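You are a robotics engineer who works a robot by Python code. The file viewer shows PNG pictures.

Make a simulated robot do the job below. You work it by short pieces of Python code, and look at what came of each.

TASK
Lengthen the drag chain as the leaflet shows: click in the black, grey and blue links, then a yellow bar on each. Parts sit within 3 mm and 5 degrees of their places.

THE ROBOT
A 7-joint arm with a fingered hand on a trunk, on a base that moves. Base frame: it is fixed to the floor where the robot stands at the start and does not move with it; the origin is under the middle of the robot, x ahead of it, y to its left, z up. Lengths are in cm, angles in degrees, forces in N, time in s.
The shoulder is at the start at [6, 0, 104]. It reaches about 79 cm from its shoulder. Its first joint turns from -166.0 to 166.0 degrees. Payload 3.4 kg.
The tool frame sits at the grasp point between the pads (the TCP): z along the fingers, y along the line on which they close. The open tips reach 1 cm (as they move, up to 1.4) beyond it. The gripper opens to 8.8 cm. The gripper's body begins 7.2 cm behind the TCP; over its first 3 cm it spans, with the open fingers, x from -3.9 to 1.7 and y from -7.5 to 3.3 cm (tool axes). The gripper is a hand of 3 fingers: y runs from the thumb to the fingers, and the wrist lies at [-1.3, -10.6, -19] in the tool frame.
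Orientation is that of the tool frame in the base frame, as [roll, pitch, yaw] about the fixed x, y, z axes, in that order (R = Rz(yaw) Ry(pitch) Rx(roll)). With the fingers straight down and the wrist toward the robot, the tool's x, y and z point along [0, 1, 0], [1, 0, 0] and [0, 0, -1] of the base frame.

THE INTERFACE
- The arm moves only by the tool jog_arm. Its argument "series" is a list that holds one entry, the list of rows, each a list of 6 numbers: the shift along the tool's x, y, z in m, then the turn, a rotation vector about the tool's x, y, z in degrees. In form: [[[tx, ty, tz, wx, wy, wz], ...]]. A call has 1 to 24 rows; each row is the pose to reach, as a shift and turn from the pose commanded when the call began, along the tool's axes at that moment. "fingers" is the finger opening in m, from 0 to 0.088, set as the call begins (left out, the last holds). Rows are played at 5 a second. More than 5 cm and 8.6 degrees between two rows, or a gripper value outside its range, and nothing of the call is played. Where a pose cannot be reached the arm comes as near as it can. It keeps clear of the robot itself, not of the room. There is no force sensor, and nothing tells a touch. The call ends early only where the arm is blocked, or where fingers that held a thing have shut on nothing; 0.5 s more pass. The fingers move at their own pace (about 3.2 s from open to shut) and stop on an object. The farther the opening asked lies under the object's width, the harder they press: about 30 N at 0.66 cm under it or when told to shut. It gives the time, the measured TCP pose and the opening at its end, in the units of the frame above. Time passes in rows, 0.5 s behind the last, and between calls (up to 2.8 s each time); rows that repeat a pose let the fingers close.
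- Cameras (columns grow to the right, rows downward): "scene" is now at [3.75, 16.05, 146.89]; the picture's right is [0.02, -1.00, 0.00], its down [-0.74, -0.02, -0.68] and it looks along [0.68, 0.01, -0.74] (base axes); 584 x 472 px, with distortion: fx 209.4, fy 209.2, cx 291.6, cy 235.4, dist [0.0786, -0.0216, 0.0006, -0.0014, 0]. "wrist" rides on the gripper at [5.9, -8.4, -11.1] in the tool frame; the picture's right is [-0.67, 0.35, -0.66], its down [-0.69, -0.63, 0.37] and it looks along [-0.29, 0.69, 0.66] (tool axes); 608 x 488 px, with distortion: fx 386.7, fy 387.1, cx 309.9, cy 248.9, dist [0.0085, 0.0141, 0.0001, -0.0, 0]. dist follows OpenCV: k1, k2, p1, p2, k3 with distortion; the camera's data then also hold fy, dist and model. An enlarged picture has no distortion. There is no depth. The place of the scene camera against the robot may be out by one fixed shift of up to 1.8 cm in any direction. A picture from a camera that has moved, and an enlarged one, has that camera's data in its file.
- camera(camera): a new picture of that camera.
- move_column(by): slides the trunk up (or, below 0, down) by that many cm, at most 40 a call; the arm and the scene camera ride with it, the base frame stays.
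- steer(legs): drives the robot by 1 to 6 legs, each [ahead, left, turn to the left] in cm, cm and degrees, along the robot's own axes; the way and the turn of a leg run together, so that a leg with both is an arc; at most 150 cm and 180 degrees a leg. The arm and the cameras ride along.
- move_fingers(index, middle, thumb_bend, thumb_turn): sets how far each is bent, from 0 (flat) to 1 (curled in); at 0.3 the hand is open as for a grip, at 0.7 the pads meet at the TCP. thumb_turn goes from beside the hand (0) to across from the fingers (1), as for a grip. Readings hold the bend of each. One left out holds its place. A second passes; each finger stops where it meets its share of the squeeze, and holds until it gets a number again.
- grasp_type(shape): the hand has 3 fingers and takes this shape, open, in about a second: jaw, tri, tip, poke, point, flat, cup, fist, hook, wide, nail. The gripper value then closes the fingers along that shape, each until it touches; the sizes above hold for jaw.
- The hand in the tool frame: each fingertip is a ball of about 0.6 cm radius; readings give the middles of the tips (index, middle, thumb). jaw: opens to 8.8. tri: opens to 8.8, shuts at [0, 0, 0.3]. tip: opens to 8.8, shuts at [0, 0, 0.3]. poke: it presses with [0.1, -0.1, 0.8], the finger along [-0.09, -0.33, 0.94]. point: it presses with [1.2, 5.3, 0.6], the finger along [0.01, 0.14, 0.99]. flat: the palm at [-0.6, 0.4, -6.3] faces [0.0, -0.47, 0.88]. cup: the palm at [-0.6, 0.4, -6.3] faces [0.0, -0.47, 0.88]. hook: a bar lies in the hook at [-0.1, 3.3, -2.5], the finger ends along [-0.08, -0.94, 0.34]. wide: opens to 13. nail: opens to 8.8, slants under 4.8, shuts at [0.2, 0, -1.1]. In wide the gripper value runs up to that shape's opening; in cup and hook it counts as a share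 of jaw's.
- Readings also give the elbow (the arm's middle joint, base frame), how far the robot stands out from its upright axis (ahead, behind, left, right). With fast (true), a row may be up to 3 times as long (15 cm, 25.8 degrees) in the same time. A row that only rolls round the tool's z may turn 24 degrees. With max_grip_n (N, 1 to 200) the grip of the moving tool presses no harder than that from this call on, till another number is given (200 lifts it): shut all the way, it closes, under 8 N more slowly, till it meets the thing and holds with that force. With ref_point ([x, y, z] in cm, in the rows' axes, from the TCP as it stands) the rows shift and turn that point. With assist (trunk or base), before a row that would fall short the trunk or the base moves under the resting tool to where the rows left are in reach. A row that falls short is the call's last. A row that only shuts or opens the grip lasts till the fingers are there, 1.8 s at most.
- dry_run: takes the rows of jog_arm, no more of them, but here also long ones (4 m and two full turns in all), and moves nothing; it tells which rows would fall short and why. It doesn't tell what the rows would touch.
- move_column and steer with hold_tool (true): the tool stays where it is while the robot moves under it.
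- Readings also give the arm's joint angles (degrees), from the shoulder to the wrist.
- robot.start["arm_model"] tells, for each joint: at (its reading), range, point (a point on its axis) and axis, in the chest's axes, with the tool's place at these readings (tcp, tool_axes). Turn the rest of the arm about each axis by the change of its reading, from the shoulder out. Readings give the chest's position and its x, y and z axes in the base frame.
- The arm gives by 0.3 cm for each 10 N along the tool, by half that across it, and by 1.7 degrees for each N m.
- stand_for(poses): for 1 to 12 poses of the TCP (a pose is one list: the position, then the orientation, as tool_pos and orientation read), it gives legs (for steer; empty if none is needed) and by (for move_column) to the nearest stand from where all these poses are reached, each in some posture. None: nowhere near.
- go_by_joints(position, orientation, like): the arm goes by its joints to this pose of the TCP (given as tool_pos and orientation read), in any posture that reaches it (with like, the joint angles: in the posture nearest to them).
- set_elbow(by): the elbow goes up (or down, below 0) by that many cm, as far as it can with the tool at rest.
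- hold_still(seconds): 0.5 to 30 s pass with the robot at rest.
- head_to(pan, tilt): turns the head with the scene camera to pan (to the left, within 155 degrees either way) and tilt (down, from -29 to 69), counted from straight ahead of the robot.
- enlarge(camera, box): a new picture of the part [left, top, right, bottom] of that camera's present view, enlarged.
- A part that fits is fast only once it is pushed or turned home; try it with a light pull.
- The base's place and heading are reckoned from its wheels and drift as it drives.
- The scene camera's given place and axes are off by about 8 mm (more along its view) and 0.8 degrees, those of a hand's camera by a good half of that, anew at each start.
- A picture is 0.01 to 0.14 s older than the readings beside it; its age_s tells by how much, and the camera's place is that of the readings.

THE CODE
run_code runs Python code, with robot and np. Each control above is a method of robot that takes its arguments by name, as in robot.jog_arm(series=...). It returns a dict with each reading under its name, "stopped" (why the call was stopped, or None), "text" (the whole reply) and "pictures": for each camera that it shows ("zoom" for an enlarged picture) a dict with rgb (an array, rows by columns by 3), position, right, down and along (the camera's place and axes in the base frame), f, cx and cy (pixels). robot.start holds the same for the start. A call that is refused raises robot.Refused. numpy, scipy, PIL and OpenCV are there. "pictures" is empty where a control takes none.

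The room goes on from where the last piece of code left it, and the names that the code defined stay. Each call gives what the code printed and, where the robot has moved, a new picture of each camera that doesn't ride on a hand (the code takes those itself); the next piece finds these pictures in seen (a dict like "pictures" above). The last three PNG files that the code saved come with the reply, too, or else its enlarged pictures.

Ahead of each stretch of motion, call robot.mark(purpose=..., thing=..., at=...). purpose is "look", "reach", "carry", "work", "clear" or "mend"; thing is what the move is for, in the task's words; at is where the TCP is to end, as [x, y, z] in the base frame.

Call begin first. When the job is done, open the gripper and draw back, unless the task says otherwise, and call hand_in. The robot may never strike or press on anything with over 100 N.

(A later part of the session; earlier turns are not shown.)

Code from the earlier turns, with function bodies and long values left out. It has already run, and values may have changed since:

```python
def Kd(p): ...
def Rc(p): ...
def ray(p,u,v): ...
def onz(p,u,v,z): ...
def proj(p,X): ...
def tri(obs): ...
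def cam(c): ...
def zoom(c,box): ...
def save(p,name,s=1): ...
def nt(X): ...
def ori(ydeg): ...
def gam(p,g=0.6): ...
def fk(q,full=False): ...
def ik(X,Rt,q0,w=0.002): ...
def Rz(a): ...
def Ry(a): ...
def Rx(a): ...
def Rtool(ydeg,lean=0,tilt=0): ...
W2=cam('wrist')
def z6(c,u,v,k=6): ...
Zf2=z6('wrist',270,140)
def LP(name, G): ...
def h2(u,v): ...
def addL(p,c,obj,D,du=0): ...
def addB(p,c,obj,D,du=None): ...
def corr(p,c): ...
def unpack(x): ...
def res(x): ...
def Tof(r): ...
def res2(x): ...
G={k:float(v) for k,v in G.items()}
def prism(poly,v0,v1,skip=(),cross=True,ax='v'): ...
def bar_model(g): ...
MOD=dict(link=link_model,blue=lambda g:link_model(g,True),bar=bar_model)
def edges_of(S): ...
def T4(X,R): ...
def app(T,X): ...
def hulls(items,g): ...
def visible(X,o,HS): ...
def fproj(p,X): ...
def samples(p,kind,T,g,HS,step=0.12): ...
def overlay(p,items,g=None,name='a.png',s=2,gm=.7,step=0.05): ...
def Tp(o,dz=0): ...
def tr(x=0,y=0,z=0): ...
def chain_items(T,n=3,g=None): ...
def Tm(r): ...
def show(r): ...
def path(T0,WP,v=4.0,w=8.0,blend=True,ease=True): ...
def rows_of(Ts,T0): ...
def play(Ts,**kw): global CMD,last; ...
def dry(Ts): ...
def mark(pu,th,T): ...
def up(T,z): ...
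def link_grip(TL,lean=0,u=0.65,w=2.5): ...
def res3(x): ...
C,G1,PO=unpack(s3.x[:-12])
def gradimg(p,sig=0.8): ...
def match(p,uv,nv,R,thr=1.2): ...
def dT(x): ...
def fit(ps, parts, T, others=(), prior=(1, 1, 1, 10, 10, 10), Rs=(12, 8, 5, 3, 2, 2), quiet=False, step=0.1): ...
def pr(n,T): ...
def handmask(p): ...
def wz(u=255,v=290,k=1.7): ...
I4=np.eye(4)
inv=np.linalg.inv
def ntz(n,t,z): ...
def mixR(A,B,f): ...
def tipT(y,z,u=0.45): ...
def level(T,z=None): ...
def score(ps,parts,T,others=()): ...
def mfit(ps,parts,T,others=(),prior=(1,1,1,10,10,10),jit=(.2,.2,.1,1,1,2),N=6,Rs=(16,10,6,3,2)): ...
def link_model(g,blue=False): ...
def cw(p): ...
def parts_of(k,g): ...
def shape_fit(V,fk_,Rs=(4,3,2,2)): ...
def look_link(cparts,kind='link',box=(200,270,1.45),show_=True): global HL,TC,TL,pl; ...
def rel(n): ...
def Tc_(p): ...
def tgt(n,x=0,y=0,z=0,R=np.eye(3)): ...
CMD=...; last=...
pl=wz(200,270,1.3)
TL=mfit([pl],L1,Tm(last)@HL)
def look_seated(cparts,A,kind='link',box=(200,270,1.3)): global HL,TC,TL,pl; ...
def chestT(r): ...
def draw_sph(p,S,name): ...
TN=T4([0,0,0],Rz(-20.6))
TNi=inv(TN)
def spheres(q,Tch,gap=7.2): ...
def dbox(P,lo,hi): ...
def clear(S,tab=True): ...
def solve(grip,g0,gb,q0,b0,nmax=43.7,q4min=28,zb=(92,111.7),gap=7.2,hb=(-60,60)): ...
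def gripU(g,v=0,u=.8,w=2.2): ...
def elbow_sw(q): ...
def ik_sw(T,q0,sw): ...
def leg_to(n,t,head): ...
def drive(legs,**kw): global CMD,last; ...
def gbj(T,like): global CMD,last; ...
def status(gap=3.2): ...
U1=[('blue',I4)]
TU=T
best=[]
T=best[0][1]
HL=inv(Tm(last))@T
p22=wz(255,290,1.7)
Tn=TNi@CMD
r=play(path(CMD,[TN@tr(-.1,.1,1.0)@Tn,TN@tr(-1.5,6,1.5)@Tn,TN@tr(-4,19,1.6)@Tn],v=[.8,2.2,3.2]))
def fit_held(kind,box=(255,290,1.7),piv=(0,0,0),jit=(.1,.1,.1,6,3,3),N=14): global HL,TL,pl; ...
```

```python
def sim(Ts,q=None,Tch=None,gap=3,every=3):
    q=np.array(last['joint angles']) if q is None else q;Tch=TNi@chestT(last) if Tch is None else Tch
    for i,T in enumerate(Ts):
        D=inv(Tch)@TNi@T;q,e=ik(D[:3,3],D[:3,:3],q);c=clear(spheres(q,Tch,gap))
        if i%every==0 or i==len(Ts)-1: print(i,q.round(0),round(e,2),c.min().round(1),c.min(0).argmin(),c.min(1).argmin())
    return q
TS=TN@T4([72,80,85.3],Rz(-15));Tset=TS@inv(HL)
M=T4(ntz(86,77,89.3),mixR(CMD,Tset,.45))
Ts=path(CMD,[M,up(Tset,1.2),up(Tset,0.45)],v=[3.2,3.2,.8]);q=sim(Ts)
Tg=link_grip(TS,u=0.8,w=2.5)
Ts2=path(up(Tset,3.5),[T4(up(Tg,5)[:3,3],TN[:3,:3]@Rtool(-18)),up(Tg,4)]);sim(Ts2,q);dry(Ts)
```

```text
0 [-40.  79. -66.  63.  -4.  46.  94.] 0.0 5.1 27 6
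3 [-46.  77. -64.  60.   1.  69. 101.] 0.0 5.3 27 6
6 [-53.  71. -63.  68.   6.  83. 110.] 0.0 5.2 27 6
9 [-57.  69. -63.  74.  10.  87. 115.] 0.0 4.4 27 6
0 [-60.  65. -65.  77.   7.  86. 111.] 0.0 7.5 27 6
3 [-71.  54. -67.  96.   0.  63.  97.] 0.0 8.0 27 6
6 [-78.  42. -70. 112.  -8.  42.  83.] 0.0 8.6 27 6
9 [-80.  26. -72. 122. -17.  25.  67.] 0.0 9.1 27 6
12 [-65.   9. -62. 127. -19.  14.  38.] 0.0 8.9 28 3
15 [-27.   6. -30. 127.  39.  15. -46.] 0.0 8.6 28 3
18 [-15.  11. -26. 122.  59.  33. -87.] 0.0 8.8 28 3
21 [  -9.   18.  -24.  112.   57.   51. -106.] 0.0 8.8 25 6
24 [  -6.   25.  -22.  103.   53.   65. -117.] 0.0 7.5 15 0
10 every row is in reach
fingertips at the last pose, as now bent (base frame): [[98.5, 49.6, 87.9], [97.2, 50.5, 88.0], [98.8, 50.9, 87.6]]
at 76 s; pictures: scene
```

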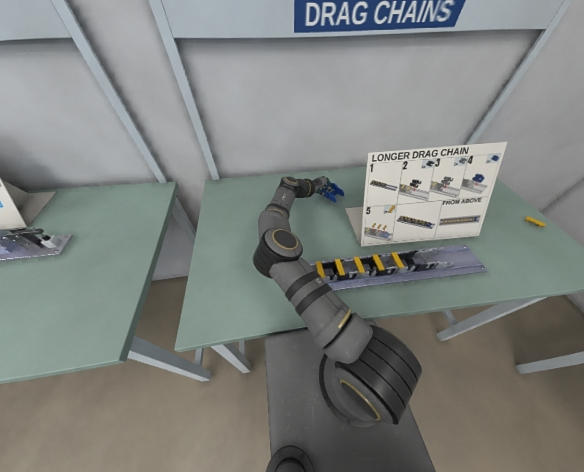

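```python
mark('carry','blue link',Tset)
r=play(Ts);status(.3)
fit_held('blue',piv=(1.8,2.5,2.1))
print(app(TL,np.array([[-3.7,2.2,0],[-3.7,-2.2,0],[5.4,2.6,0],[5.4,-2.6,0]]))[:,2])
```

```text
t 78.3 pos [98.33, 50.61, 88.21] ori [164.6, -3.3, -40.2] gap 0.0 stopped None 
 q [-57.1, 69.9, -63.4, 73.3, 10.6, 87.5, 114.6] tips [[0.51, 0.38, 0.46], [-0.86, 0.59, 0.27], [0.05, -0.85, 0.22]] elbow [78.41, 74.4, 111.65]
 err base [0.   0.2  0.06] rot(tool) [-0.15  0.21 -0.17]
swivel 57.0 clear 10.2 24 3 tcp [74.24 81.97 88.21]
scores [0.56, 0.56, 0.56, 0.56, 0.56, 0.56, 0.47, 0.37, 0.29, 0.21, 0.21, 0.19, 0.18, 0.17]
fit d [ 0.    0.    0.    0.    0.02 -0.01] n 506 / 638 med 0.39 sd [0.01 0.01 0.01 0.15 0.17 0.12]
part (table axes) [71.76 80.15 86.03] [ -3.35   0.55 -16.91]
tool in part [1.82 2.33 2.34] [167.98  -3.69  -2.92]
 [[2.32, 1.83, 2.0], [0.94, 1.74, 2.14], [1.93, 3.11, 1.95]]
[85.94 86.2  85.83 86.13]
at 78 s; pictures: scene, a.png
```

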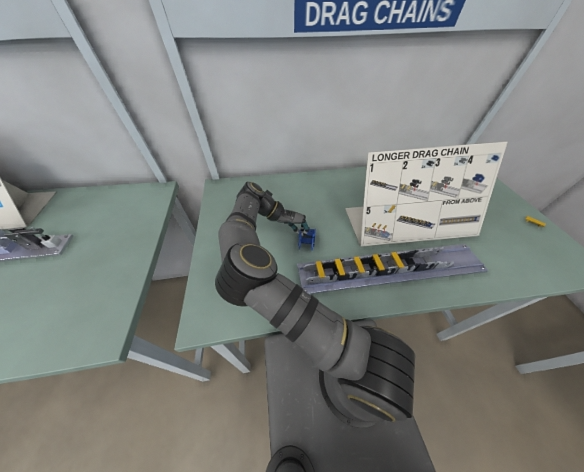

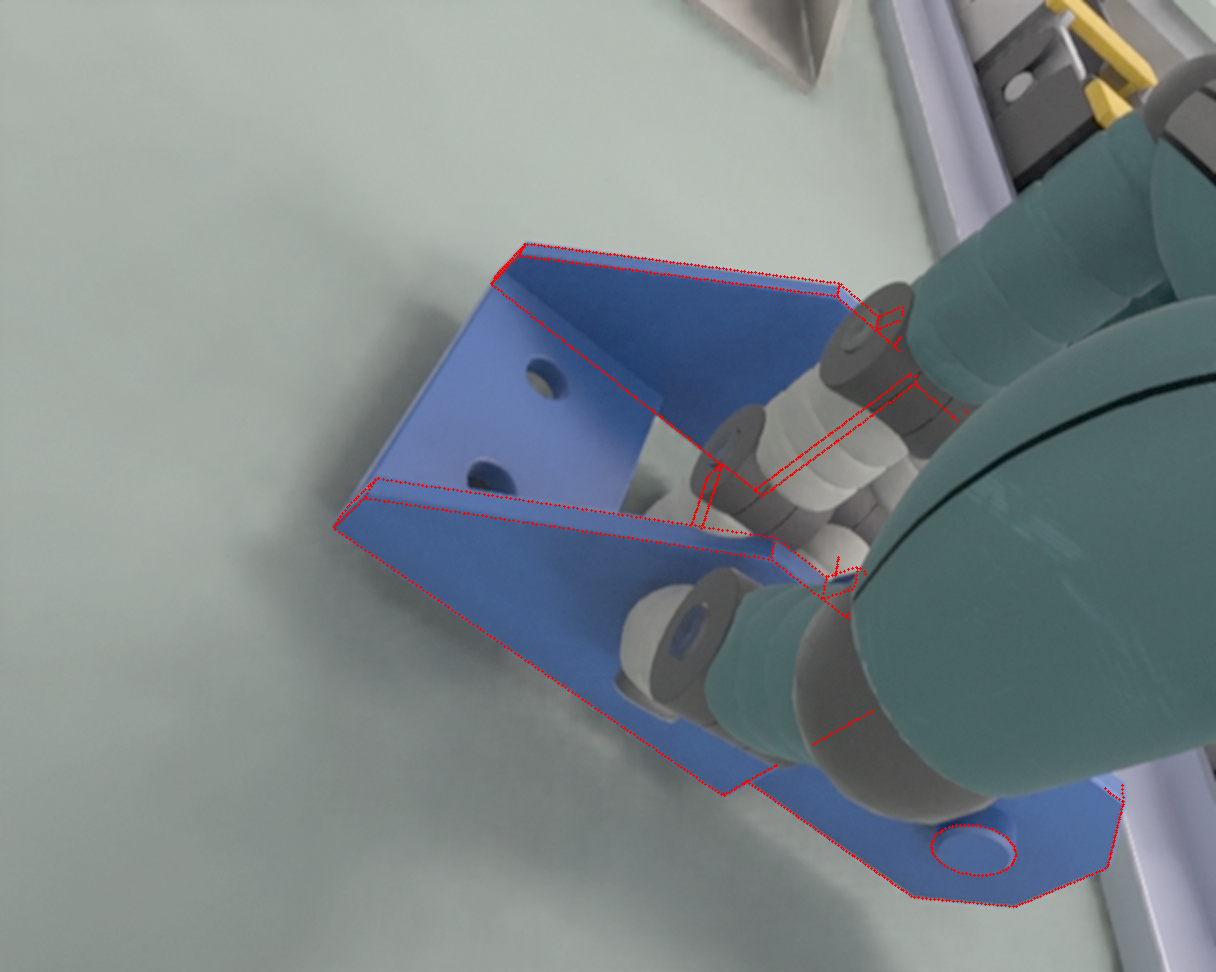

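```python
TS=level(TL,85.33);Tset=TS@inv(TL)@CMD
r=play([up(Tset,0.25),Tset])
mark('clear','blue link',up(Tset,4))
r=play([Tset,Tset,Tset,up(Tset,1.5),up(Tset,3.6)],fingers=0.025)
Tg=link_grip(TS,u=0.75,w=2.5)
mark('reach','blue link',Tg)
Ts2=path(CMD,[T4(up(Tg,5)[:3,3],TN[:3,:3]@Rtool(-18)),up(Tg,3.6)],w=8.45)
print(len(Ts2));r=play(Ts2,fingers=0.072);status(7.2)
def link_blue(g):
    S=link_model(g,True);S.append(prism([(g['e0'],0),(g['be'],0),(g['be'],g['et']),(g['e0'],g['et'])],-g['vo0']-.03,g['vo0']+.03));return S
MOD['blue']=link_blue;G.update(e0=2.8,et=0.33)
p23=wz(215,310,1.7)
TU=mfit([p23],U1,TS,jit=(.2,.2,.05,.1,.1,2),prior=(1,1,.3,1,1,5),N=12);pr('blue',TU)
overlay(p23,[('blue',TU)],gm=.6)
```

```text
t 79.1 pos [98.18, 50.44, 87.7] ori [168.1, -3.6, -40.6] gap 0.0 stopped None 
 q [-57.5, 68.1, -63.1, 76.4, 12.3, 84.1, 114.7] tips [[0.51, 0.38, 0.46], [-0.86, 0.59, 0.27], [0.05, -0.85, 0.22]] elbow [77.99, 74.2, 112.35]
 err base [-0.05  0.12  0.11] rot(tool) [-0.03  0.08 -0.02]
t 81.7 pos [98.34, 50.32, 91.19] ori [168.1, -3.6, -40.6] gap 2.47 stopped None 
 q [-58.1, 64.6, -65.2, 75.8, 10.1, 87.2, 112.6] tips [[0.51, 1.9, 0.29], [-0.92, 1.98, 0.24], [0.04, -1.99, 0.3]] elbow [77.23, 74.1, 113.96]
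 err base [ 0.11 -0.   -0.  ] rot(tool) [-0.03  0.08 -0.02]
23
t 86.8 pos [96.02, 49.43, 91.54] ori [-179.6, 0.1, 142.6] gap 7.29 stopped None 
 q [-0.5, 23.9, -15.2, 104.0, 50.6, 61.5, -114.6] tips [[0.53, 4.25, 0.27], [-0.98, 4.15, 0.28], [0.05, -4.17, 0.36]] elbow [69.11, 56.08, 126.4]
 err base [0.05 0.11 0.11] rot(tool) [ 0.4  -0.1  -0.11]
swivel 6.0 clear 8.0 15 0 tcp [72.49 80.05 91.54]
scores [0.67, 0.67, 0.67, 0.67, 0.67, 0.67, 0.67, 0.67, 0.38, 0.3, 0.3, 0.29]
fit d [ 0.   -0.   -0.   -0.   -0.03 -0.02] n 942 / 1095 med 0.29 sd [0.01 0.01 0.01 0.08 0.12 0.07]
blue [95.39 49.56 85.34] [  0.07  -0.36 -37.65]
at 87 s; pictures: scene, a.png
```

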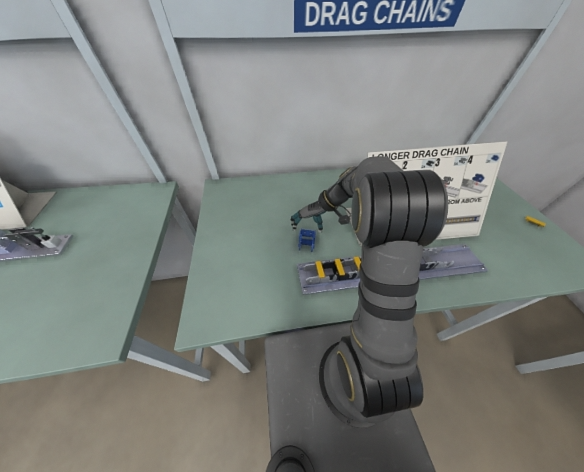

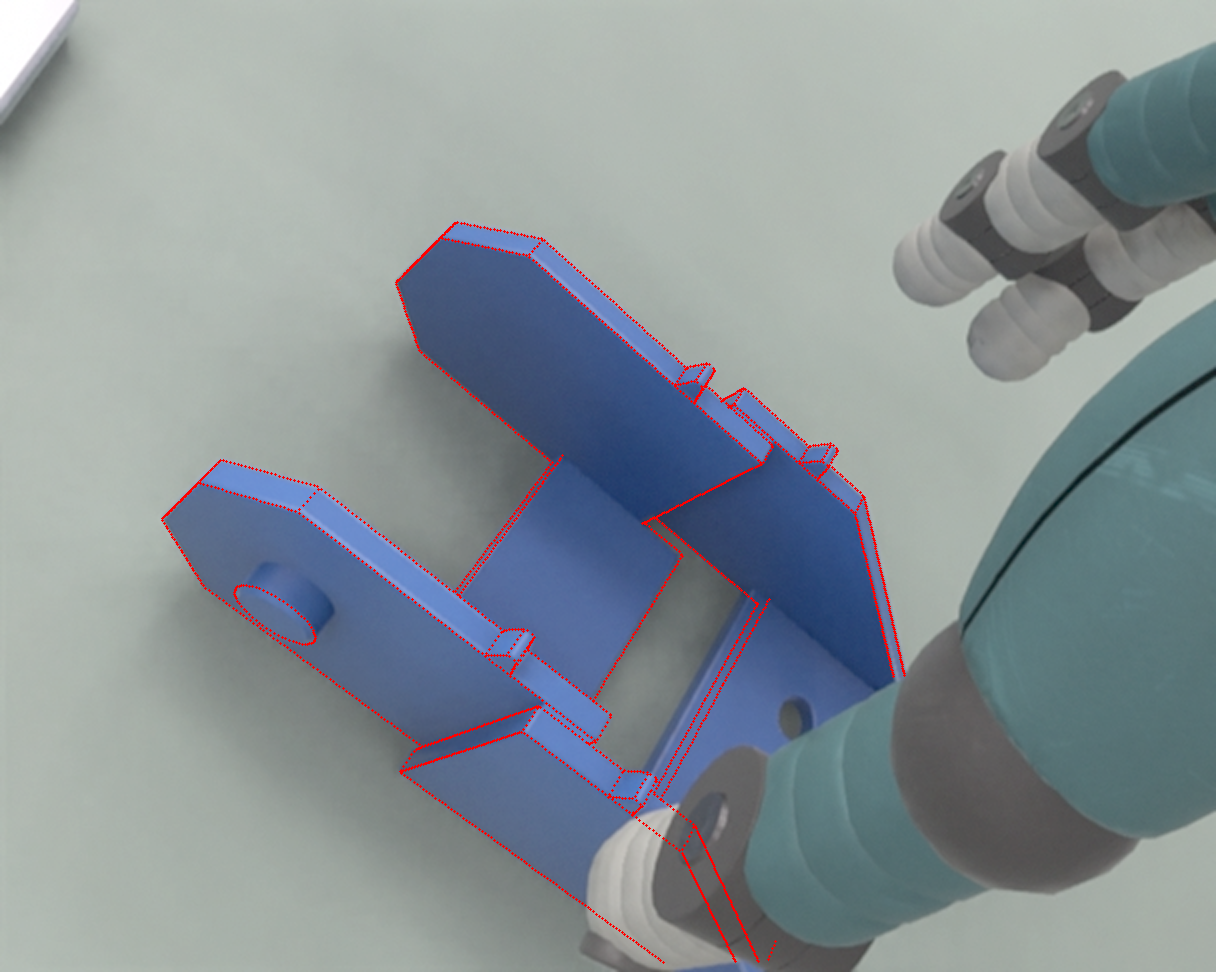

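```python
G['e0']=2.6
Tg=link_grip(level(TU),u=0.7,w=2.45)
r=play(path(CMD,[Tg],v=1.8))
r=play([CMD],fingers=0.0,max_grip_n=8)
HL=inv(Tm(last))@TU;fit_held('blue',piv=(.7,0,2),jit=(.15,.15,.05,1,1,2))
TCg=level(T4([69.5,19.95,86.1],Rz(-110.5)))
Tpl=TCg@tr(6)@inv(HL)
Tch=chestT(last);Tch2=T4(ntz(13,20,Tch[2,3]),Rz(-20.4))
Tb=level(Tch)@inv(Tch2)@up(TCg@tr(7.5)@inv(HL),6)
Ts=path(CMD,[up(CMD,2.5),Tb],v=[1.5,3.2]);sim(Ts);dry(Ts);print(nt(Tb[:3,3]))
```

```text
t 87.9 pos [95.91, 49.18, 87.81] ori [-179.9, 0.0, 142.4] gap 7.29 stopped None 
 q [-1.2, 28.8, -16.3, 105.0, 54.9, 58.9, -120.3] tips [[0.53, 4.25, 0.27], [-0.98, 4.15, 0.28], [0.05, -4.17, 0.36]] elbow [70.83, 55.74, 125.25]
 err base [-0.03  0.05  0.02] rot(tool) [ 0.1  -0.   -0.05]
t 89.9 pos [95.91, 49.17, 87.82] ori [-179.9, 0.1, 142.4] gap 4.88 stopped None 
 q [-1.2, 28.7, -16.3, 105.0, 54.9, 58.8, -120.3] tips [[0.47, 2.78, 0.28], [-0.98, 2.82, 0.31], [0.02, -3.44, 0.27]] elbow [70.83, 55.74, 125.25]
 err base [-0.03  0.04  0.03] rot(tool) [ 0.1  -0.1  -0.05]
scores [0.72, 0.72, 0.72, 0.72, 0.72, 0.72, 0.35, 0.35, 0.35, 0.35, 0.33, 0.31, 0.3, 0.29]
fit d [-0.   -0.    0.    0.   -0.01  0.  ] n 784 / 869 med 0.23 sd [0.   0.01 0.01 0.07 0.11 0.06]
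part (table axes) [71.73 79.68 85.32] [ -0.03  -0.36 -17.91]
tool in part [0.7  0.31 2.49] [-179.93   -0.26 -179.09]
 [[0.19, 3.08, 2.21], [1.64, 3.15, 2.17], [0.74, -3.13, 2.23]]
0 [  -1.   28.  -17.  105.   55.   59. -120.] 0.0 5.3 27 6
3 [  -6.   18.  -17.  113.   57.   49. -107.] 0.0 7.9 27 6
6 [-17.   8. -16. 124.  55.  27. -79.] 0.0 7.8 28 3
9 [-41.   3. -25. 126.  -5.  14.   9.] 0.01 9.2 27 3
11 [-52.   4. -28. 124. -35.  21.  53.] 0.0 10.8 27 3
12 every row is in reach
fingertips at the last pose, as now bent (base frame): [[101.6, 61.8, 94.3], [101.1, 60.4, 94.3], [95.6, 63.4, 94.3]]
[70.54 93.05 94.59]
at 90 s; pictures: scene, a.png
```

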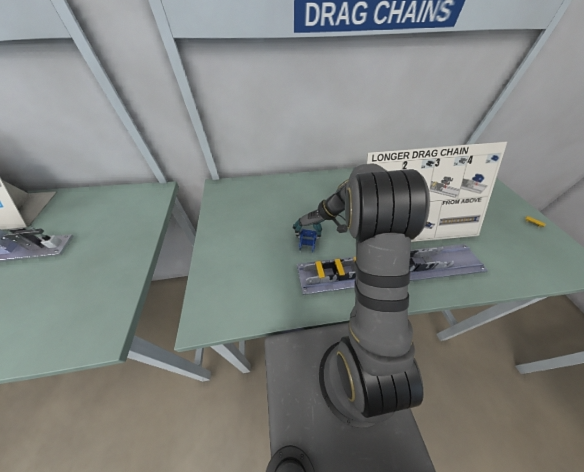

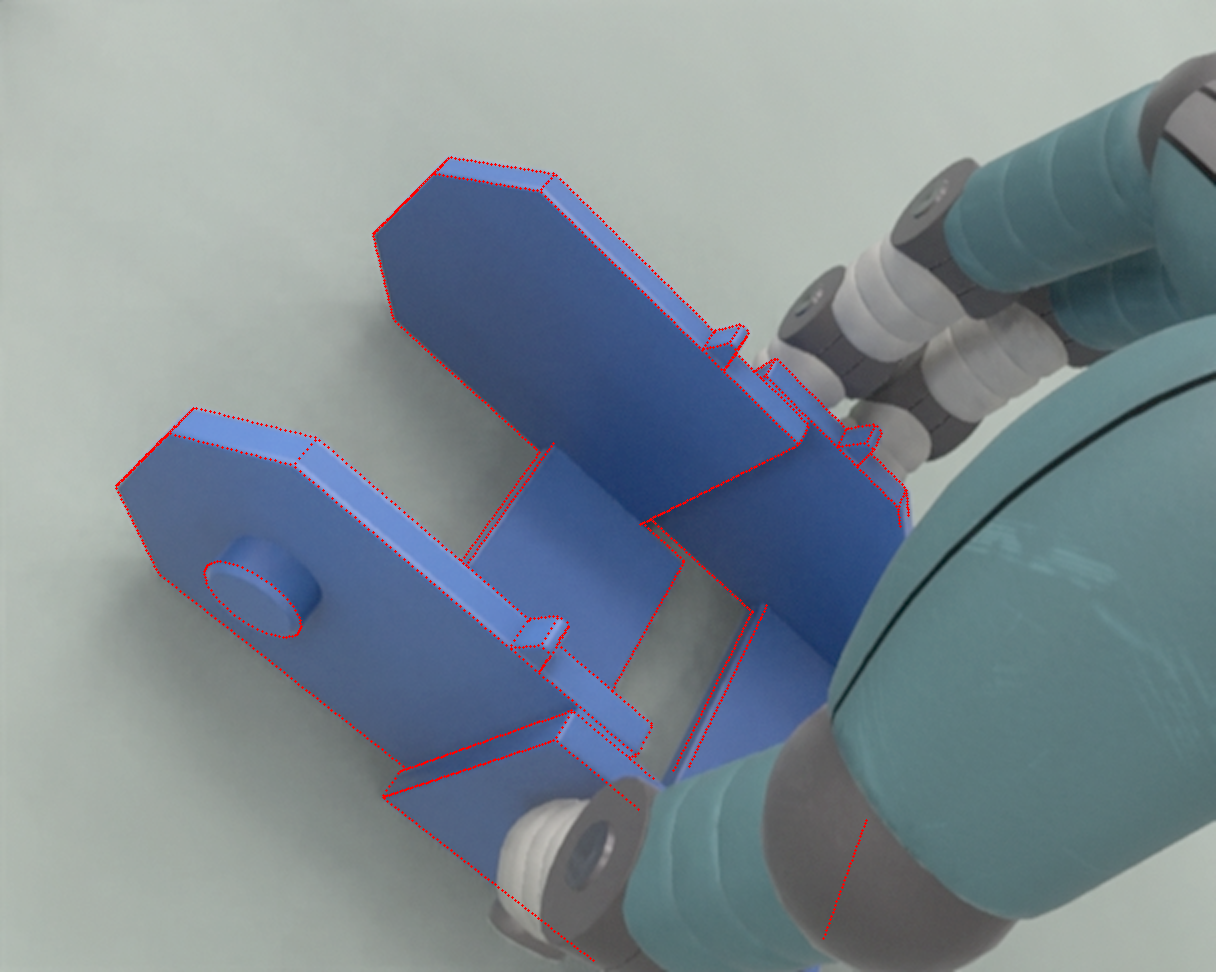

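```python
mark('carry','blue link',Tpl)
r=play(Ts)
fit_held('blue',piv=(.7,0,2),jit=(.1,.1,.05,1,1,2))
ok=(not r['stopped']) and abs(inv(HL)[0,3]-.7)<.3
if ok:
    r=drive([leg_to(13,20,-20.4)])
    fit_held('blue',piv=(.7,0,2),jit=(.1,.1,.05,1,1,2))
    CP=[('link',I4),('link',tr(-6))]
    pl=wz(200,270,1.3)
    TC=mfit([pl],CP,TCg,others=[('blue',TL)],jit=(.5,.5,.1,.2,.2,.5),prior=(2,2,1,1,1,2),N=20);pr('chain',TC)
    overlay(pl,[('blue',TL)]+[(k,TC@A) for k,A in CP],gm=.6,step=.1);D=rel(1)
```

```text
t 93.4 pos [98.6, 62.25, 94.55] ori [-179.8, -0.3, 70.9] gap 4.83 stopped None 
 q [-51.3, 4.3, -27.2, 123.7, -33.9, 21.6, 52.4] tips [[0.47, 2.78, 0.28], [-0.98, 2.82, 0.31], [0.02, -3.44, 0.27]] elbow [61.78, 63.25, 129.81]
 err base [-0.17 -0.03 -0.04] rot(tool) [ 0.13  0.04 -0.07]
scores [0.7, 0.7, 0.7, 0.7, 0.7, 0.7, 0.7, 0.7, 0.7, 0.7, 0.7, 0.7, 0.4, 0.39]
fit d [-0.   -0.    0.    0.   -0.05 -0.01] n 765 / 873 med 0.22 sd [0.   0.01 0.01 0.07 0.11 0.06]
part (table axes) [70.11 93.66 92.14] [ -0.27  -0.05 -88.96]
tool in part [0.71 0.26 2.41] [ 179.93   -0.35 -179.54]
 [[0.21, 3.04, 2.14], [1.66, 3.09, 2.1], [0.71, -3.18, 2.14]]
t 96.8 pos [67.38, 11.99, 94.5] ori [-179.8, -0.2, 71.0] gap 4.83 stopped None 
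 q [-51.3, 4.4, -27.2, 123.7, -34.0, 21.4, 52.5] tips [[0.47, 2.78, 0.28], [-0.98, 2.82, 0.31], [0.02, -3.44, 0.27]] elbow [30.3, 12.58, 129.58]
[20.08, 13.54, -19.7] [14.03 19.74  0.  ] [ 13.69  19.48 103.99]
scores [0.7, 0.7, 0.7, 0.7, 0.7, 0.7, 0.7, 0.7, 0.7, 0.7, 0.7, 0.7, 0.33, 0.31]
fit d [-0.   -0.    0.    0.   -0.06 -0.03] n 784 / 872 med 0.25 sd [0.   0.01 0.01 0.07 0.11 0.07]
part (table axes) [58.59 35.81 91.95] [ -0.21  -0.11 -88.82]
tool in part [0.89 0.23 2.55] [ 179.98   -0.31 -179.58]
 [[0.4, 3.01, 2.27], [1.85, 3.06, 2.23], [0.9, -3.21, 2.27]]
scores [0.7, 0.7, 0.7, 0.38, 0.37, 0.37, 0.29, 0.27, 0.26, 0.22, 0.21, 0.21, 0.2, 0.19, 0.19, 0.18, 0.18, 0.18, 0.18, 0.15]
fit d [ 0.   -0.    0.    0.02 -0.06 -0.02] n 1178 / 1214 med 0.37 sd [0.01 0.01 0.02 0.12 0.13 0.06]
chain [69.34 19.08 86.21] [   0.27    0.26 -111.34]
link rel. its place [0.41 0.51 5.77] [-0.49 -0.37  1.92]
pin [0.4  0.43 5.75] nose [0.41 0.39 5.75] tail [0.41 0.65 5.8 ]
at 97 s; pictures: scene, a.png
```

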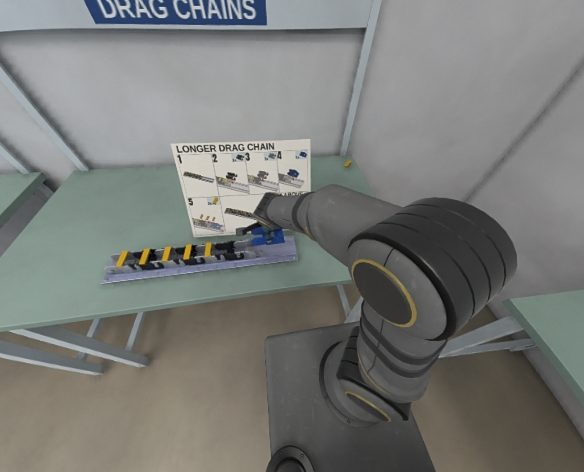

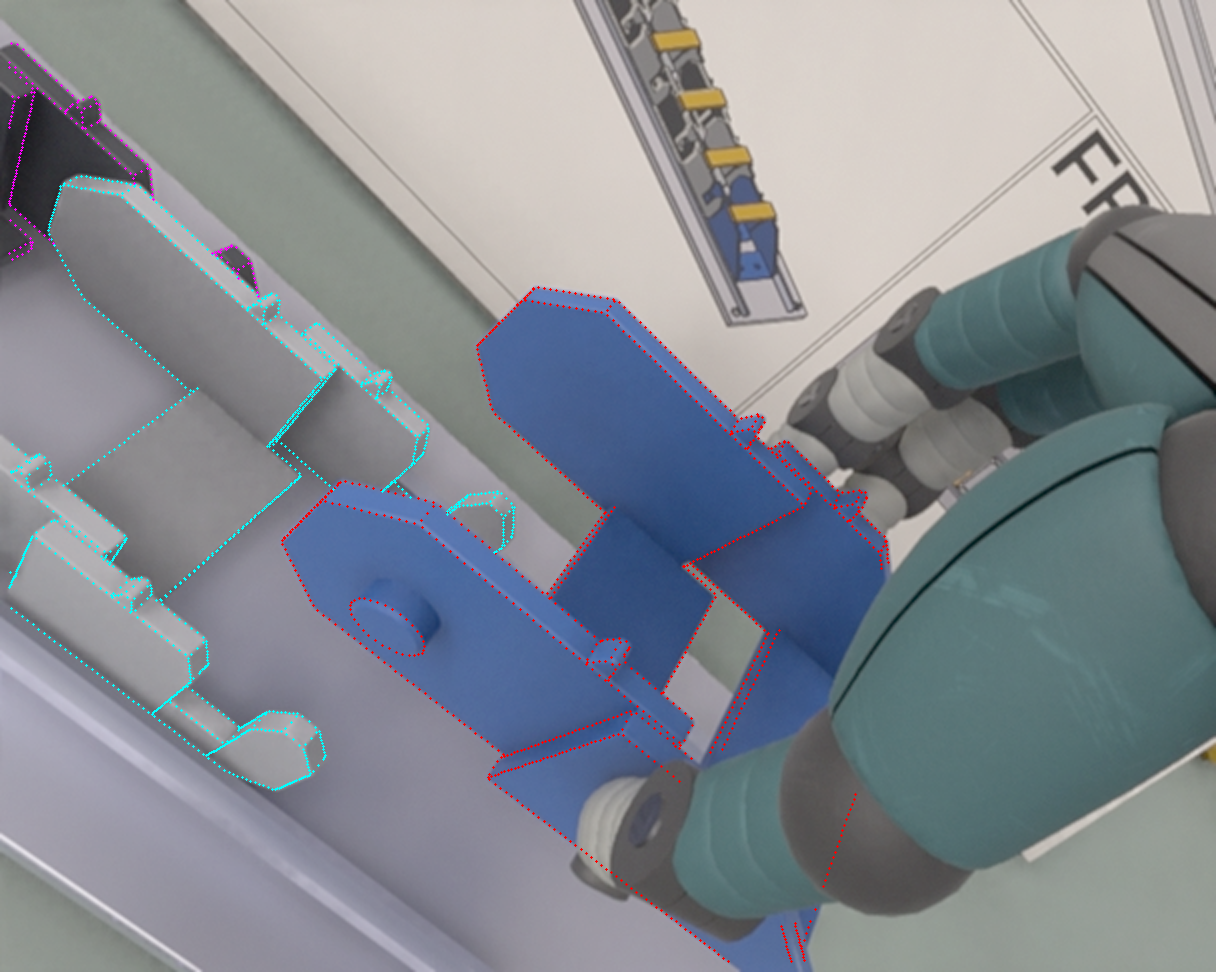

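```python
r=play([tgt(1,0,0,z,Rz(-0.2)) for z in (5.0,4.2,3.85)])
look_link(CP,'blue',box=(200,270,1.3));D=rel(1)
```

```text
t 97.6 pos [67.08, 12.62, 92.81] ori [179.6, -0.6, 69.1] gap 4.8 stopped None 
 q [-53.9, 6.3, -28.3, 126.0, -42.9, 19.4, 65.3] tips [[0.47, 2.78, 0.28], [-0.94, 2.79, 0.27], [-0.09, -3.38, 0.22]] elbow [30.73, 13.32, 129.63]
 err base [0.07 0.06 0.23] rot(tool) [-0.11  0.03 -0.22]
scores [0.67, 0.61, 0.53, 0.51, 0.39, 0.36]
fit d [ 0.    0.01 -0.01 -0.    0.13  0.14] n 832 / 915 med 0.28 sd [0.01 0.01 0.01 0.09 0.14 0.08]
in hand [ 0.68 -0.26  2.69] [179.81   0.14 178.95]
scores [0.7, 0.7, 0.7, 0.7, 0.7, 0.69]
fit d [-0.   -0.    0.   -0.   -0.02 -0.01] n 1360 / 1403 med 0.42 sd [0.01 0.01 0.02 0.1  0.11 0.05]
chain [69.35 18.98 86.14] [   0.15    0.3  -111.36]
link rel. its place [ 0.02 -0.04  4.01] [0.06 0.16 1.5 ]
pin [ 0.03 -0.12  4.02] nose [ 0.02 -0.14  4.02] tail [0.02 0.07 4.  ]
at 98 s; pictures: scene, a.png
```

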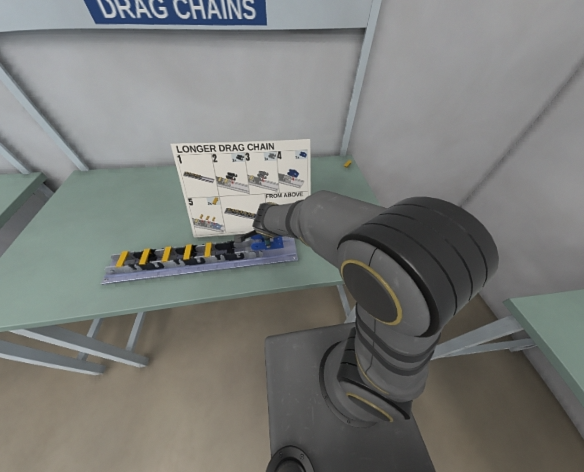

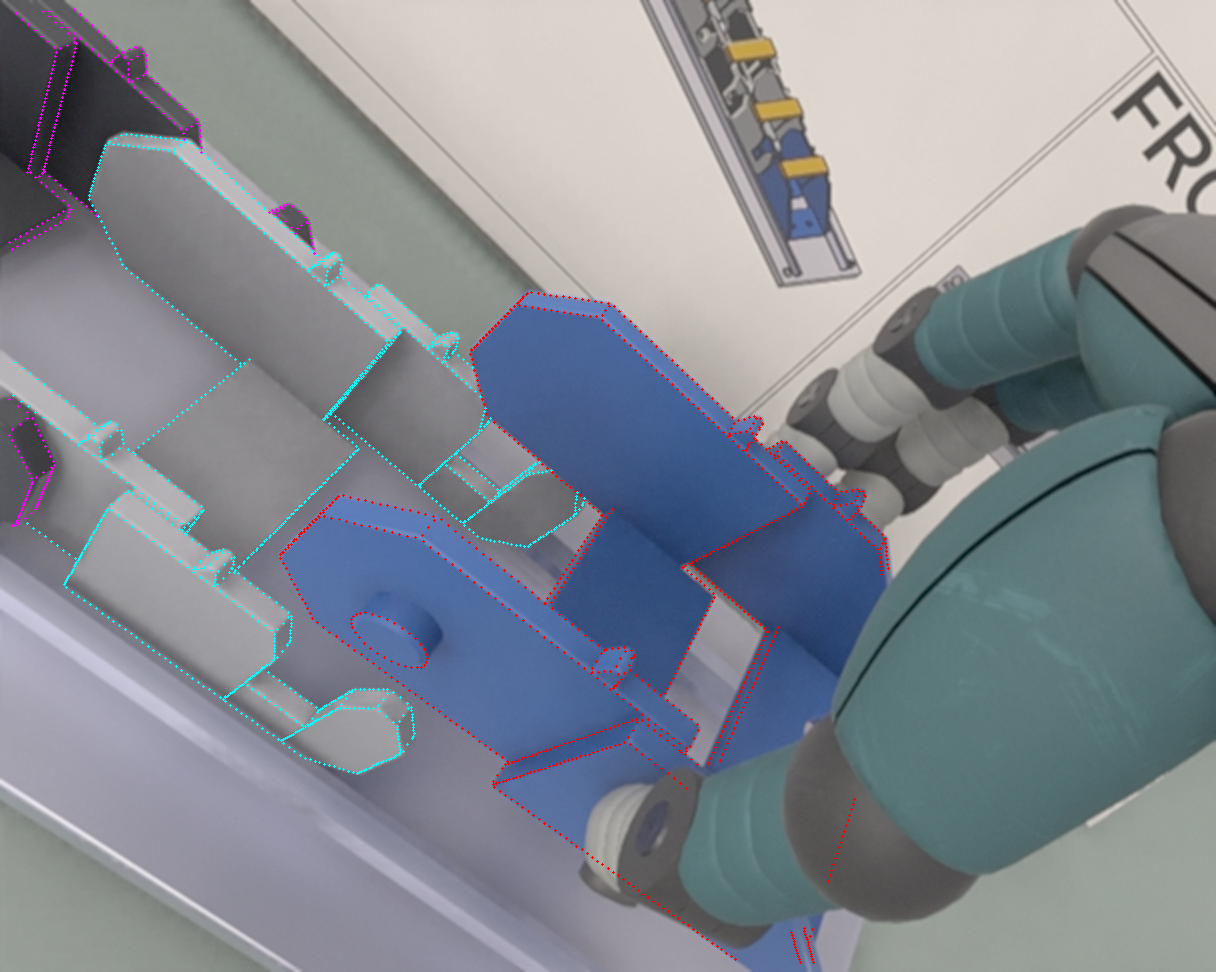

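```python
r=play([tgt(1,0,0.0,z,Rz(0.3)) for z in (3.9,3.65,3.25)])
look_link(CP,'blue',box=(200,270,1.3));D=rel(1)
```

```text
t 98.6 pos [67.09, 12.62, 91.97] ori [179.6, -0.7, 68.1] gap 4.83 stopped None 
 q [-54.7, 7.8, -29.0, 126.3, -45.5, 18.5, 69.4] tips [[0.47, 2.78, 0.28], [-0.94, 2.79, 0.27], [-0.01, -3.36, 0.36]] elbow [31.45, 13.49, 129.56]
 err base [0.05 0.05 0.16] rot(tool) [-0.18  0.29 -0.42]
scores [0.69, 0.69, 0.69, 0.69, 0.69, 0.69]
fit d [ 0.    0.   -0.    0.02 -0.01  0.01] n 832 / 909 med 0.27 sd [0.01 0.01 0.01 0.1  0.15 0.08]
in hand [ 0.69 -0.29  2.68] [-179.84    0.4  -179.83]
scores [0.69, 0.69, 0.69, 0.69, 0.69, 0.69]
fit d [ 0.   -0.    0.01 -0.01 -0.05 -0.02] n 1262 / 1307 med 0.4 sd [0.01 0.01 0.01 0.09 0.11 0.05]
chain [69.32 18.98 86.21] [   0.09    0.29 -111.43]
link rel. its place [-0.   -0.01  3.12] [ 0.47  0.   -0.64]
pin [-0.    0.01  3.12] nose [-0.    0.03  3.12] tail [-0.   -0.06  3.12]
at 99 s; pictures: scene, a.png
```

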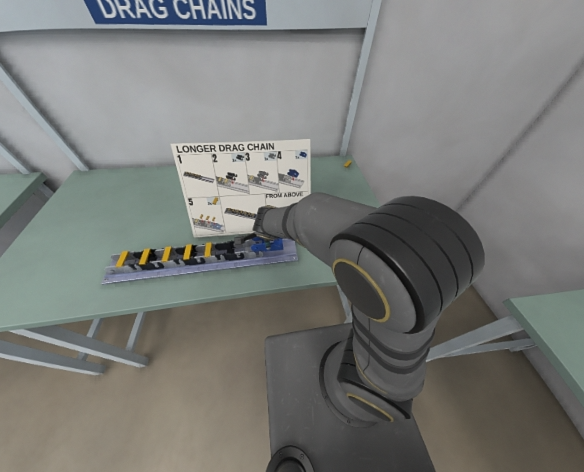

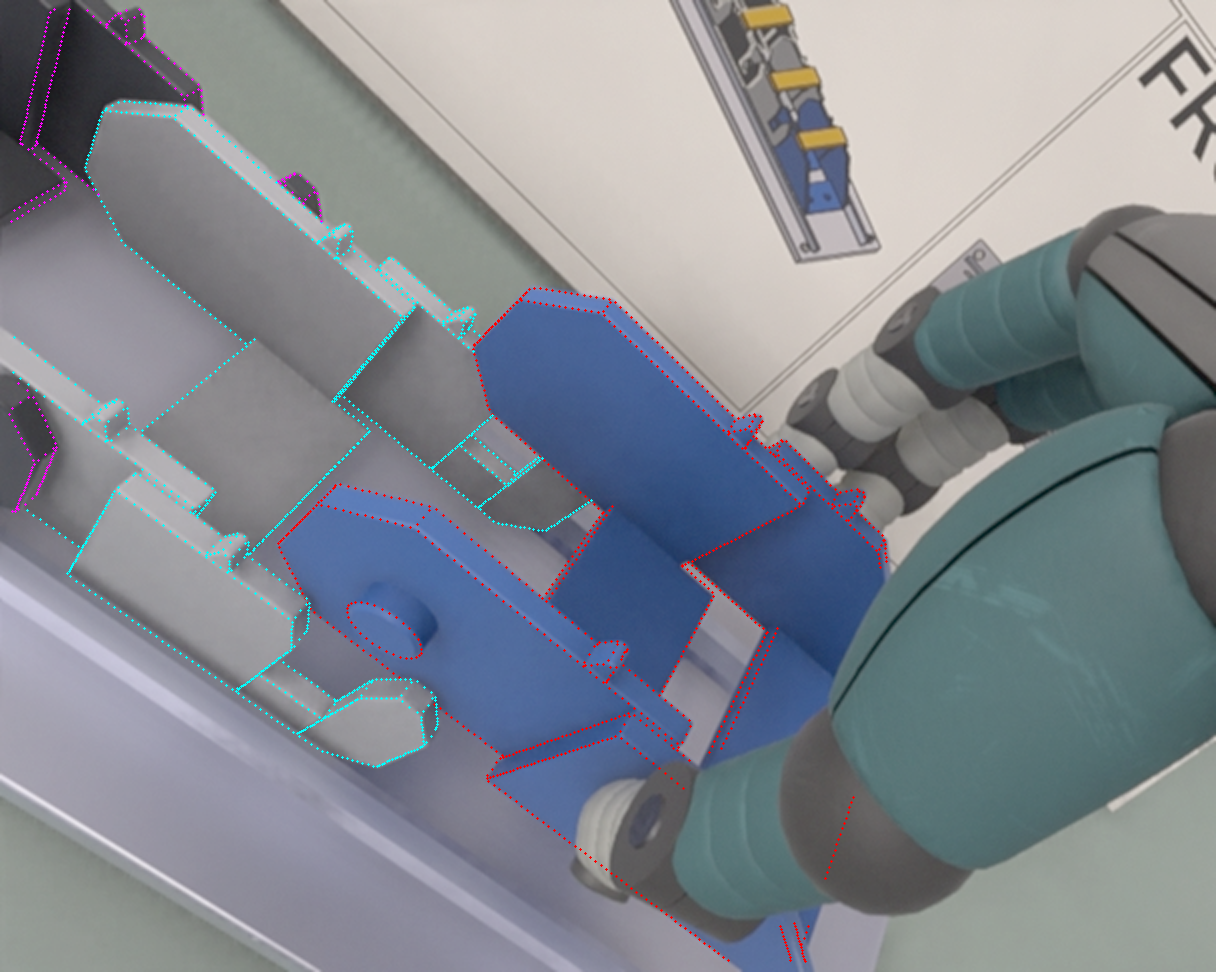

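```python
mark('work','blue link',tgt(1))
r=play([tgt(1,0,0,z,Rz(-0.3)) for z in (2.7,2.1,1.5,0.9,0.4,0.08)])
look_seated(CP,tr(6),'blue');D=rel(1)
if abs(D[2,3])<0.25:
    T0=tgt(1,0,0,0.08,Rz(-0.3))
    r=play([T0,up(T0,-0.25),up(T0,-0.5),up(T0,-0.75)],fingers=0.0,max_grip_n=22)
    look_seated(CP,tr(6),'blue');D=rel(1)
    r=play([up(T0,-0.2),up(T0,0.2)])
    look_seated(CP,tr(6),'blue');D=rel(1)
```

```text
t 100.2 pos [67.15, 12.5, 88.8] ori [-180.0, -0.6, 67.9] gap 4.88 stopped None 
 q [-56.7, 13.5, -31.7, 127.0, -49.8, 13.1, 76.3] tips [[0.47, 2.78, 0.28], [-0.94, 2.79, 0.27], [-0.01, -3.36, 0.36]] elbow [33.52, 15.27, 128.9]
 err base [ 0.07 -0.07  0.03] rot(tool) [-0.25  0.19  0.12]
scores [0.56, 0.55, 0.55, 0.55, 0.55, 0.55, 0.55, 0.55, 0.55, 0.55]
fit d [-0.    0.   -0.   -0.02  0.   -0.  ] n 1689 / 1882 med 0.56 sd [0.   0.01 0.01 0.08 0.06 0.04]
scores [0.66, 0.66, 0.66, 0.66, 0.66, 0.66, 0.66, 0.66, 0.66, 0.66]
fit d [ 0.    0.   -0.    0.03 -0.08 -0.01] n 742 / 836 med 0.31 sd [0.01 0.01 0.02 0.11 0.16 0.1 ]
fit d [-0.01  0.01 -0.02  0.06  0.34 -0.07] n 1013 / 1034 med 0.48 sd [0.   0.01 0.01 0.08 0.09 0.06]
link rel. its place [0.01 0.   0.09] [ 0.07  0.37 -0.67]
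pin [0.02 0.04 0.1 ] nose [0.01 0.05 0.11] tail [ 0.01 -0.04  0.06]
t 101.2 pos [67.24, 12.65, 88.45] ori [179.9, -0.2, 68.5] gap 4.35 stopped None 
 q [-57.3, 14.6, -32.2, 126.8, -50.8, 12.4, 77.3] tips [[0.6, 2.72, 0.25], [-0.93, 2.68, 0.31], [-0.04, -3.27, 0.24]] elbow [34.07, 15.69, 128.69]
 err base [0.14 0.05 0.43] rot(tool) [-0.41  0.16 -0.11]
scores [0.66, 0.66, 0.66, 0.66, 0.66, 0.66, 0.66, 0.66, 0.63, 0.3]
fit d [-0.    0.   -0.    0.01 -0.    0.  ] n 1724 / 1858 med 0.42 sd [0.   0.01 0.01 0.06 0.06 0.05]
scores [0.67, 0.67, 0.67, 0.67, 0.67, 0.67, 0.67, 0.67, 0.67, 0.67]
fit d [ 0.   -0.    0.    0.01 -0.08 -0.02] n 749 / 822 med 0.32 sd [0.01 0.01 0.02 0.1  0.16 0.09]
fit d [ 0.    0.01  0.    0.06 -0.08  0.14] n 1009 / 1034 med 0.48 sd [0.   0.01 0.01 0.08 0.09 0.06]
link rel. its place [-0.   -0.03 -0.01] [-0.01  0.06 -0.54]
pin [ 0.   -0.   -0.01] nose [-0.    0.   -0.01] tail [-0.   -0.07 -0.01]
t 102.0 pos [67.26, 12.74, 88.87] ori [-180.0, -0.1, 68.6] gap 4.34 stopped None 
 q [-56.6, 13.5, -31.2, 126.7, -49.7, 13.6, 75.6] tips [[0.6, 2.72, 0.25], [-0.93, 2.68, 0.31], [-0.04, -3.27, 0.24]] elbow [33.69, 15.19, 128.65]
 err base [ 0.16  0.14 -0.1 ] rot(tool) [-0.31  0.06 -0.21]
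scores [0.67, 0.67, 0.67, 0.67, 0.67, 0.67, 0.67, 0.67, 0.67, 0.67]
fit d [ 0.    0.   -0.   -0.01 -0.04 -0.02] n 1762 / 1877 med 0.41 sd [0.   0.01 0.01 0.06 0.07 0.04]
scores [0.66, 0.66, 0.66, 0.66, 0.66, 0.66, 0.66, 0.66, 0.66, 0.65]
fit d [-0.    0.   -0.    0.02  0.04  0.01] n 759 / 831 med 0.28 sd [0.01 0.01 0.02 0.1  0.16 0.09]
fit d [ 0.   -0.01  0.01 -0.02 -0.09  0.08] n 1012 / 1045 med 0.42 sd [0.01 0.01 0.01 0.08 0.1  0.06]
link rel. its place [-0.    0.01 -0.05] [ 0.2   0.22 -0.32]
pin [ 0.    0.03 -0.04] nose [-0.    0.04 -0.03] tail [-0.   -0.01 -0.06]
at 102 s; pictures: scene, a.png
```

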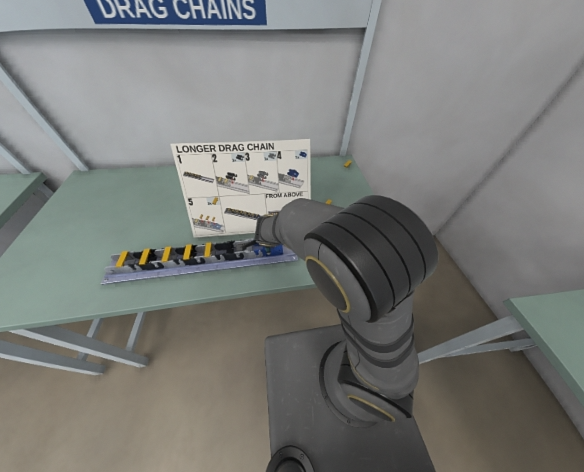

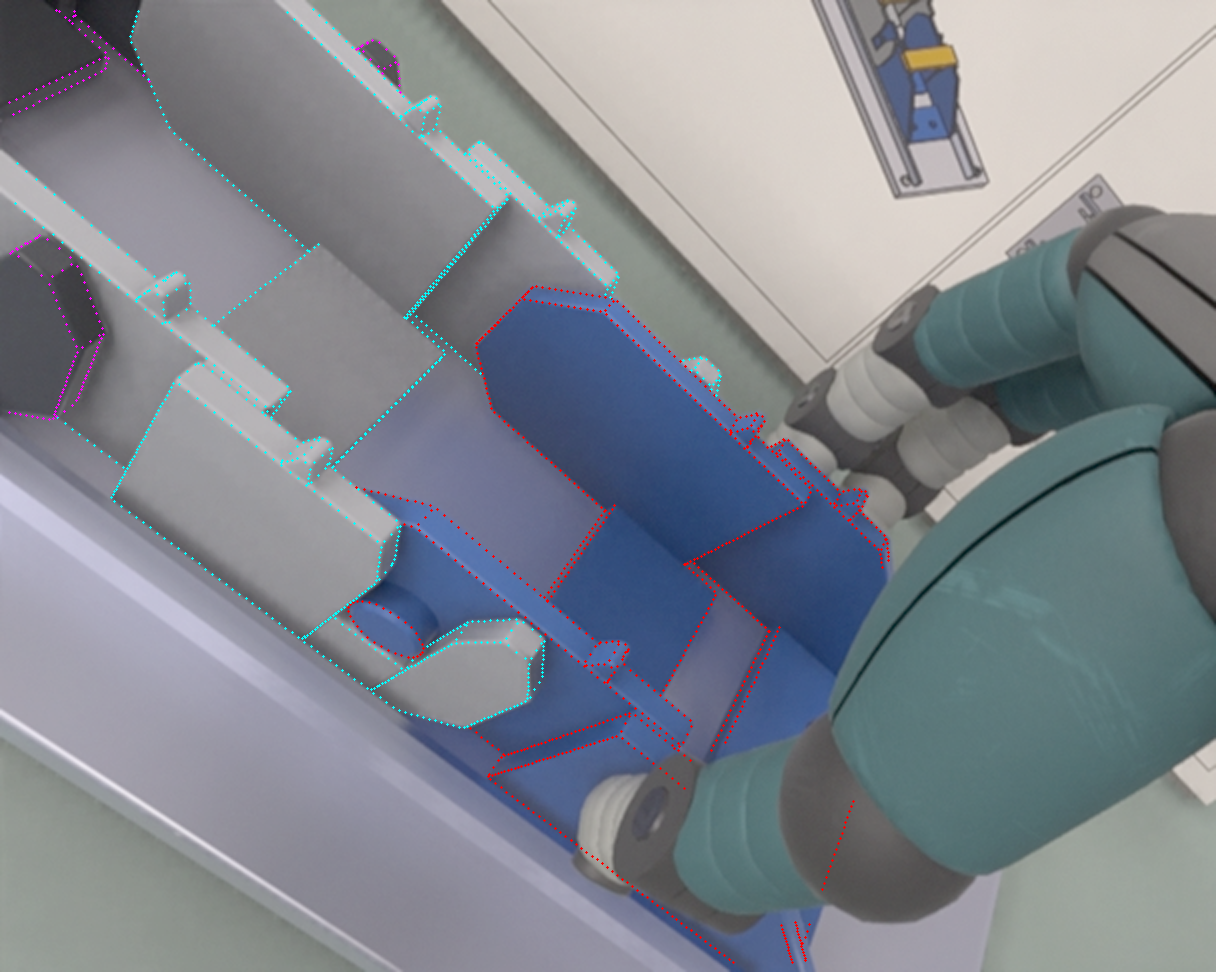

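```python
TCg=level(TC);print(TCg[:3,3])
DR=level(TCg@tr(-12,-.1,0)@T4([0,0,0],Rz(-.4)),0)@inv(T4([74.22,31.35,0],Rz(-110.15)));pr('drift',DR)
def barT(x,y,a): return DR@T4([x,y,85.3+G['lh']],Rz(a))
B1=[('bar',I4)]
Zf2c=cw(Zf2);X3=onz(corr(W2,C['w']),268,142.5,86.4);Tb3=mfit([Zf2c],B1,T4([X3[0],X3[1],86.09],Rz(27)),jit=(.3,.3,0,0,0,3),prior=(2,2,.01,.1,.1,10),N=12);pr('b3 old frame',Tb3)
TB1=barT(77.45,-16.6,28.8);TB2=barT(64.45,-27.15,-74.4);TB3=DR@level(Tb3)
for T in (TB1,TB2,TB3): pr('bar',TNi@T)
def bar_grip(TBar,lean=0,tilt=0,z=0.24,v=0.0): return TBar@T4([0,v,z],Rtool(0,lean,tilt))@tr(0.1,0,-0.32)
mark('clear','blue link',up(T0,4.5))
r=play([T0,T0,up(T0,1.5),up(T0,4.0)],fingers=0.072,max_grip_n=8)
Tg=bar_grip(TB2);mark('reach','yellow bar',Tg)
Ts=path(CMD,[T4(ntz(59,22,93.5),mixR(CMD,Tg,.35)),up(Tg,3.5)]);dry(Ts)
r=play(Ts,fingers=0.032)
pb=wz(235,320,2.6)
TB2=mfit([pb],B1,TB2,jit=(.4,.4,.05,.2,.2,2),prior=(2,2,.2,1,1,5),N=24,Rs=(24,16,10,6,3,2));pr('bar',TNi@TB2)
overlay(pb,[('bar',TB2)])
```

```text
[69.32 19.06 86.32]
drift [-1.46  0.97  0.  ] [ 0.    0.   -1.57]
scores [0.71, 0.71, 0.7, 0.7, 0.7, 0.7, 0.7, 0.7, 0.54, 0.54, 0.51, 0.33]
fit d [-0.   -0.   -0.   -0.   -0.01 -0.01] n 252 / 265 med 0.45 sd [0.01 0.02 0.01 0.1  0.1  0.27]
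b3 old frame [ 96.57 -41.65  86.09] [-0.   -0.02 26.39]
bar [76.92  9.96 86.09] [ 0.    0.   47.83]
bar [68.08 -4.25 86.09] [  0.     0.   -55.37]
bar [103.17  -7.49  86.09] [ 0.    0.   45.42]
t 103.3 pos [67.11, 12.68, 92.8] ori [-179.6, -0.2, 68.4] gap 7.2 stopped None 
 q [-52.5, 6.6, -26.6, 124.9, -40.5, 21.1, 63.3] tips [[0.65, 4.2, 0.32], [-0.95, 4.08, 0.36], [0.03, -4.29, 0.22]] elbow [31.44, 13.11, 129.62]
 err base [0.01 0.08 0.03] rot(tool) [ 0.09  0.16 -0.01]
12 every row is in reach
fingertips at the last pose, as now bent (base frame): [[64.0, -31.8, 89.8], [62.6, -32.1, 89.8], [61.4, -23.7, 89.9]]
t 106.3 pos [62.56, -27.94, 90.01] ori [-179.6, 0.0, 14.4] gap 3.14 stopped None 
 q [-0.4, 36.2, -28.9, 91.9, -10.3, 25.5, 44.9] tips [[0.5, 2.18, 0.3], [-0.9, 2.24, 0.32], [0.04, -2.31, 0.34]] elbow [41.51, 3.7, 122.92]
 err base [ 0.24 -0.03 -0.14] rot(tool) [ 0.4  -0.   -0.37]
scores [0.6, 0.6, 0.6, 0.6, 0.6, 0.59, 0.59, 0.56, 0.56, 0.45, 0.41, 0.4, 0.39, 0.39, 0.38, 0.38, 0.16, 0.09, 0.09, 0.08, 0.08, 0.08, 0.07, 0.07]
fit d [ 0.02 -0.   -0.03 -0.57 -0.7  -0.3 ] n 220 / 254 med 0.34 sd [0.03 0.01 0.05 0.6  0.45 0.34]
bar [68.84 -4.25 85.97] [ -1.01  -1.71 -56.27]
at 106 s; pictures: scene, a.png
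```

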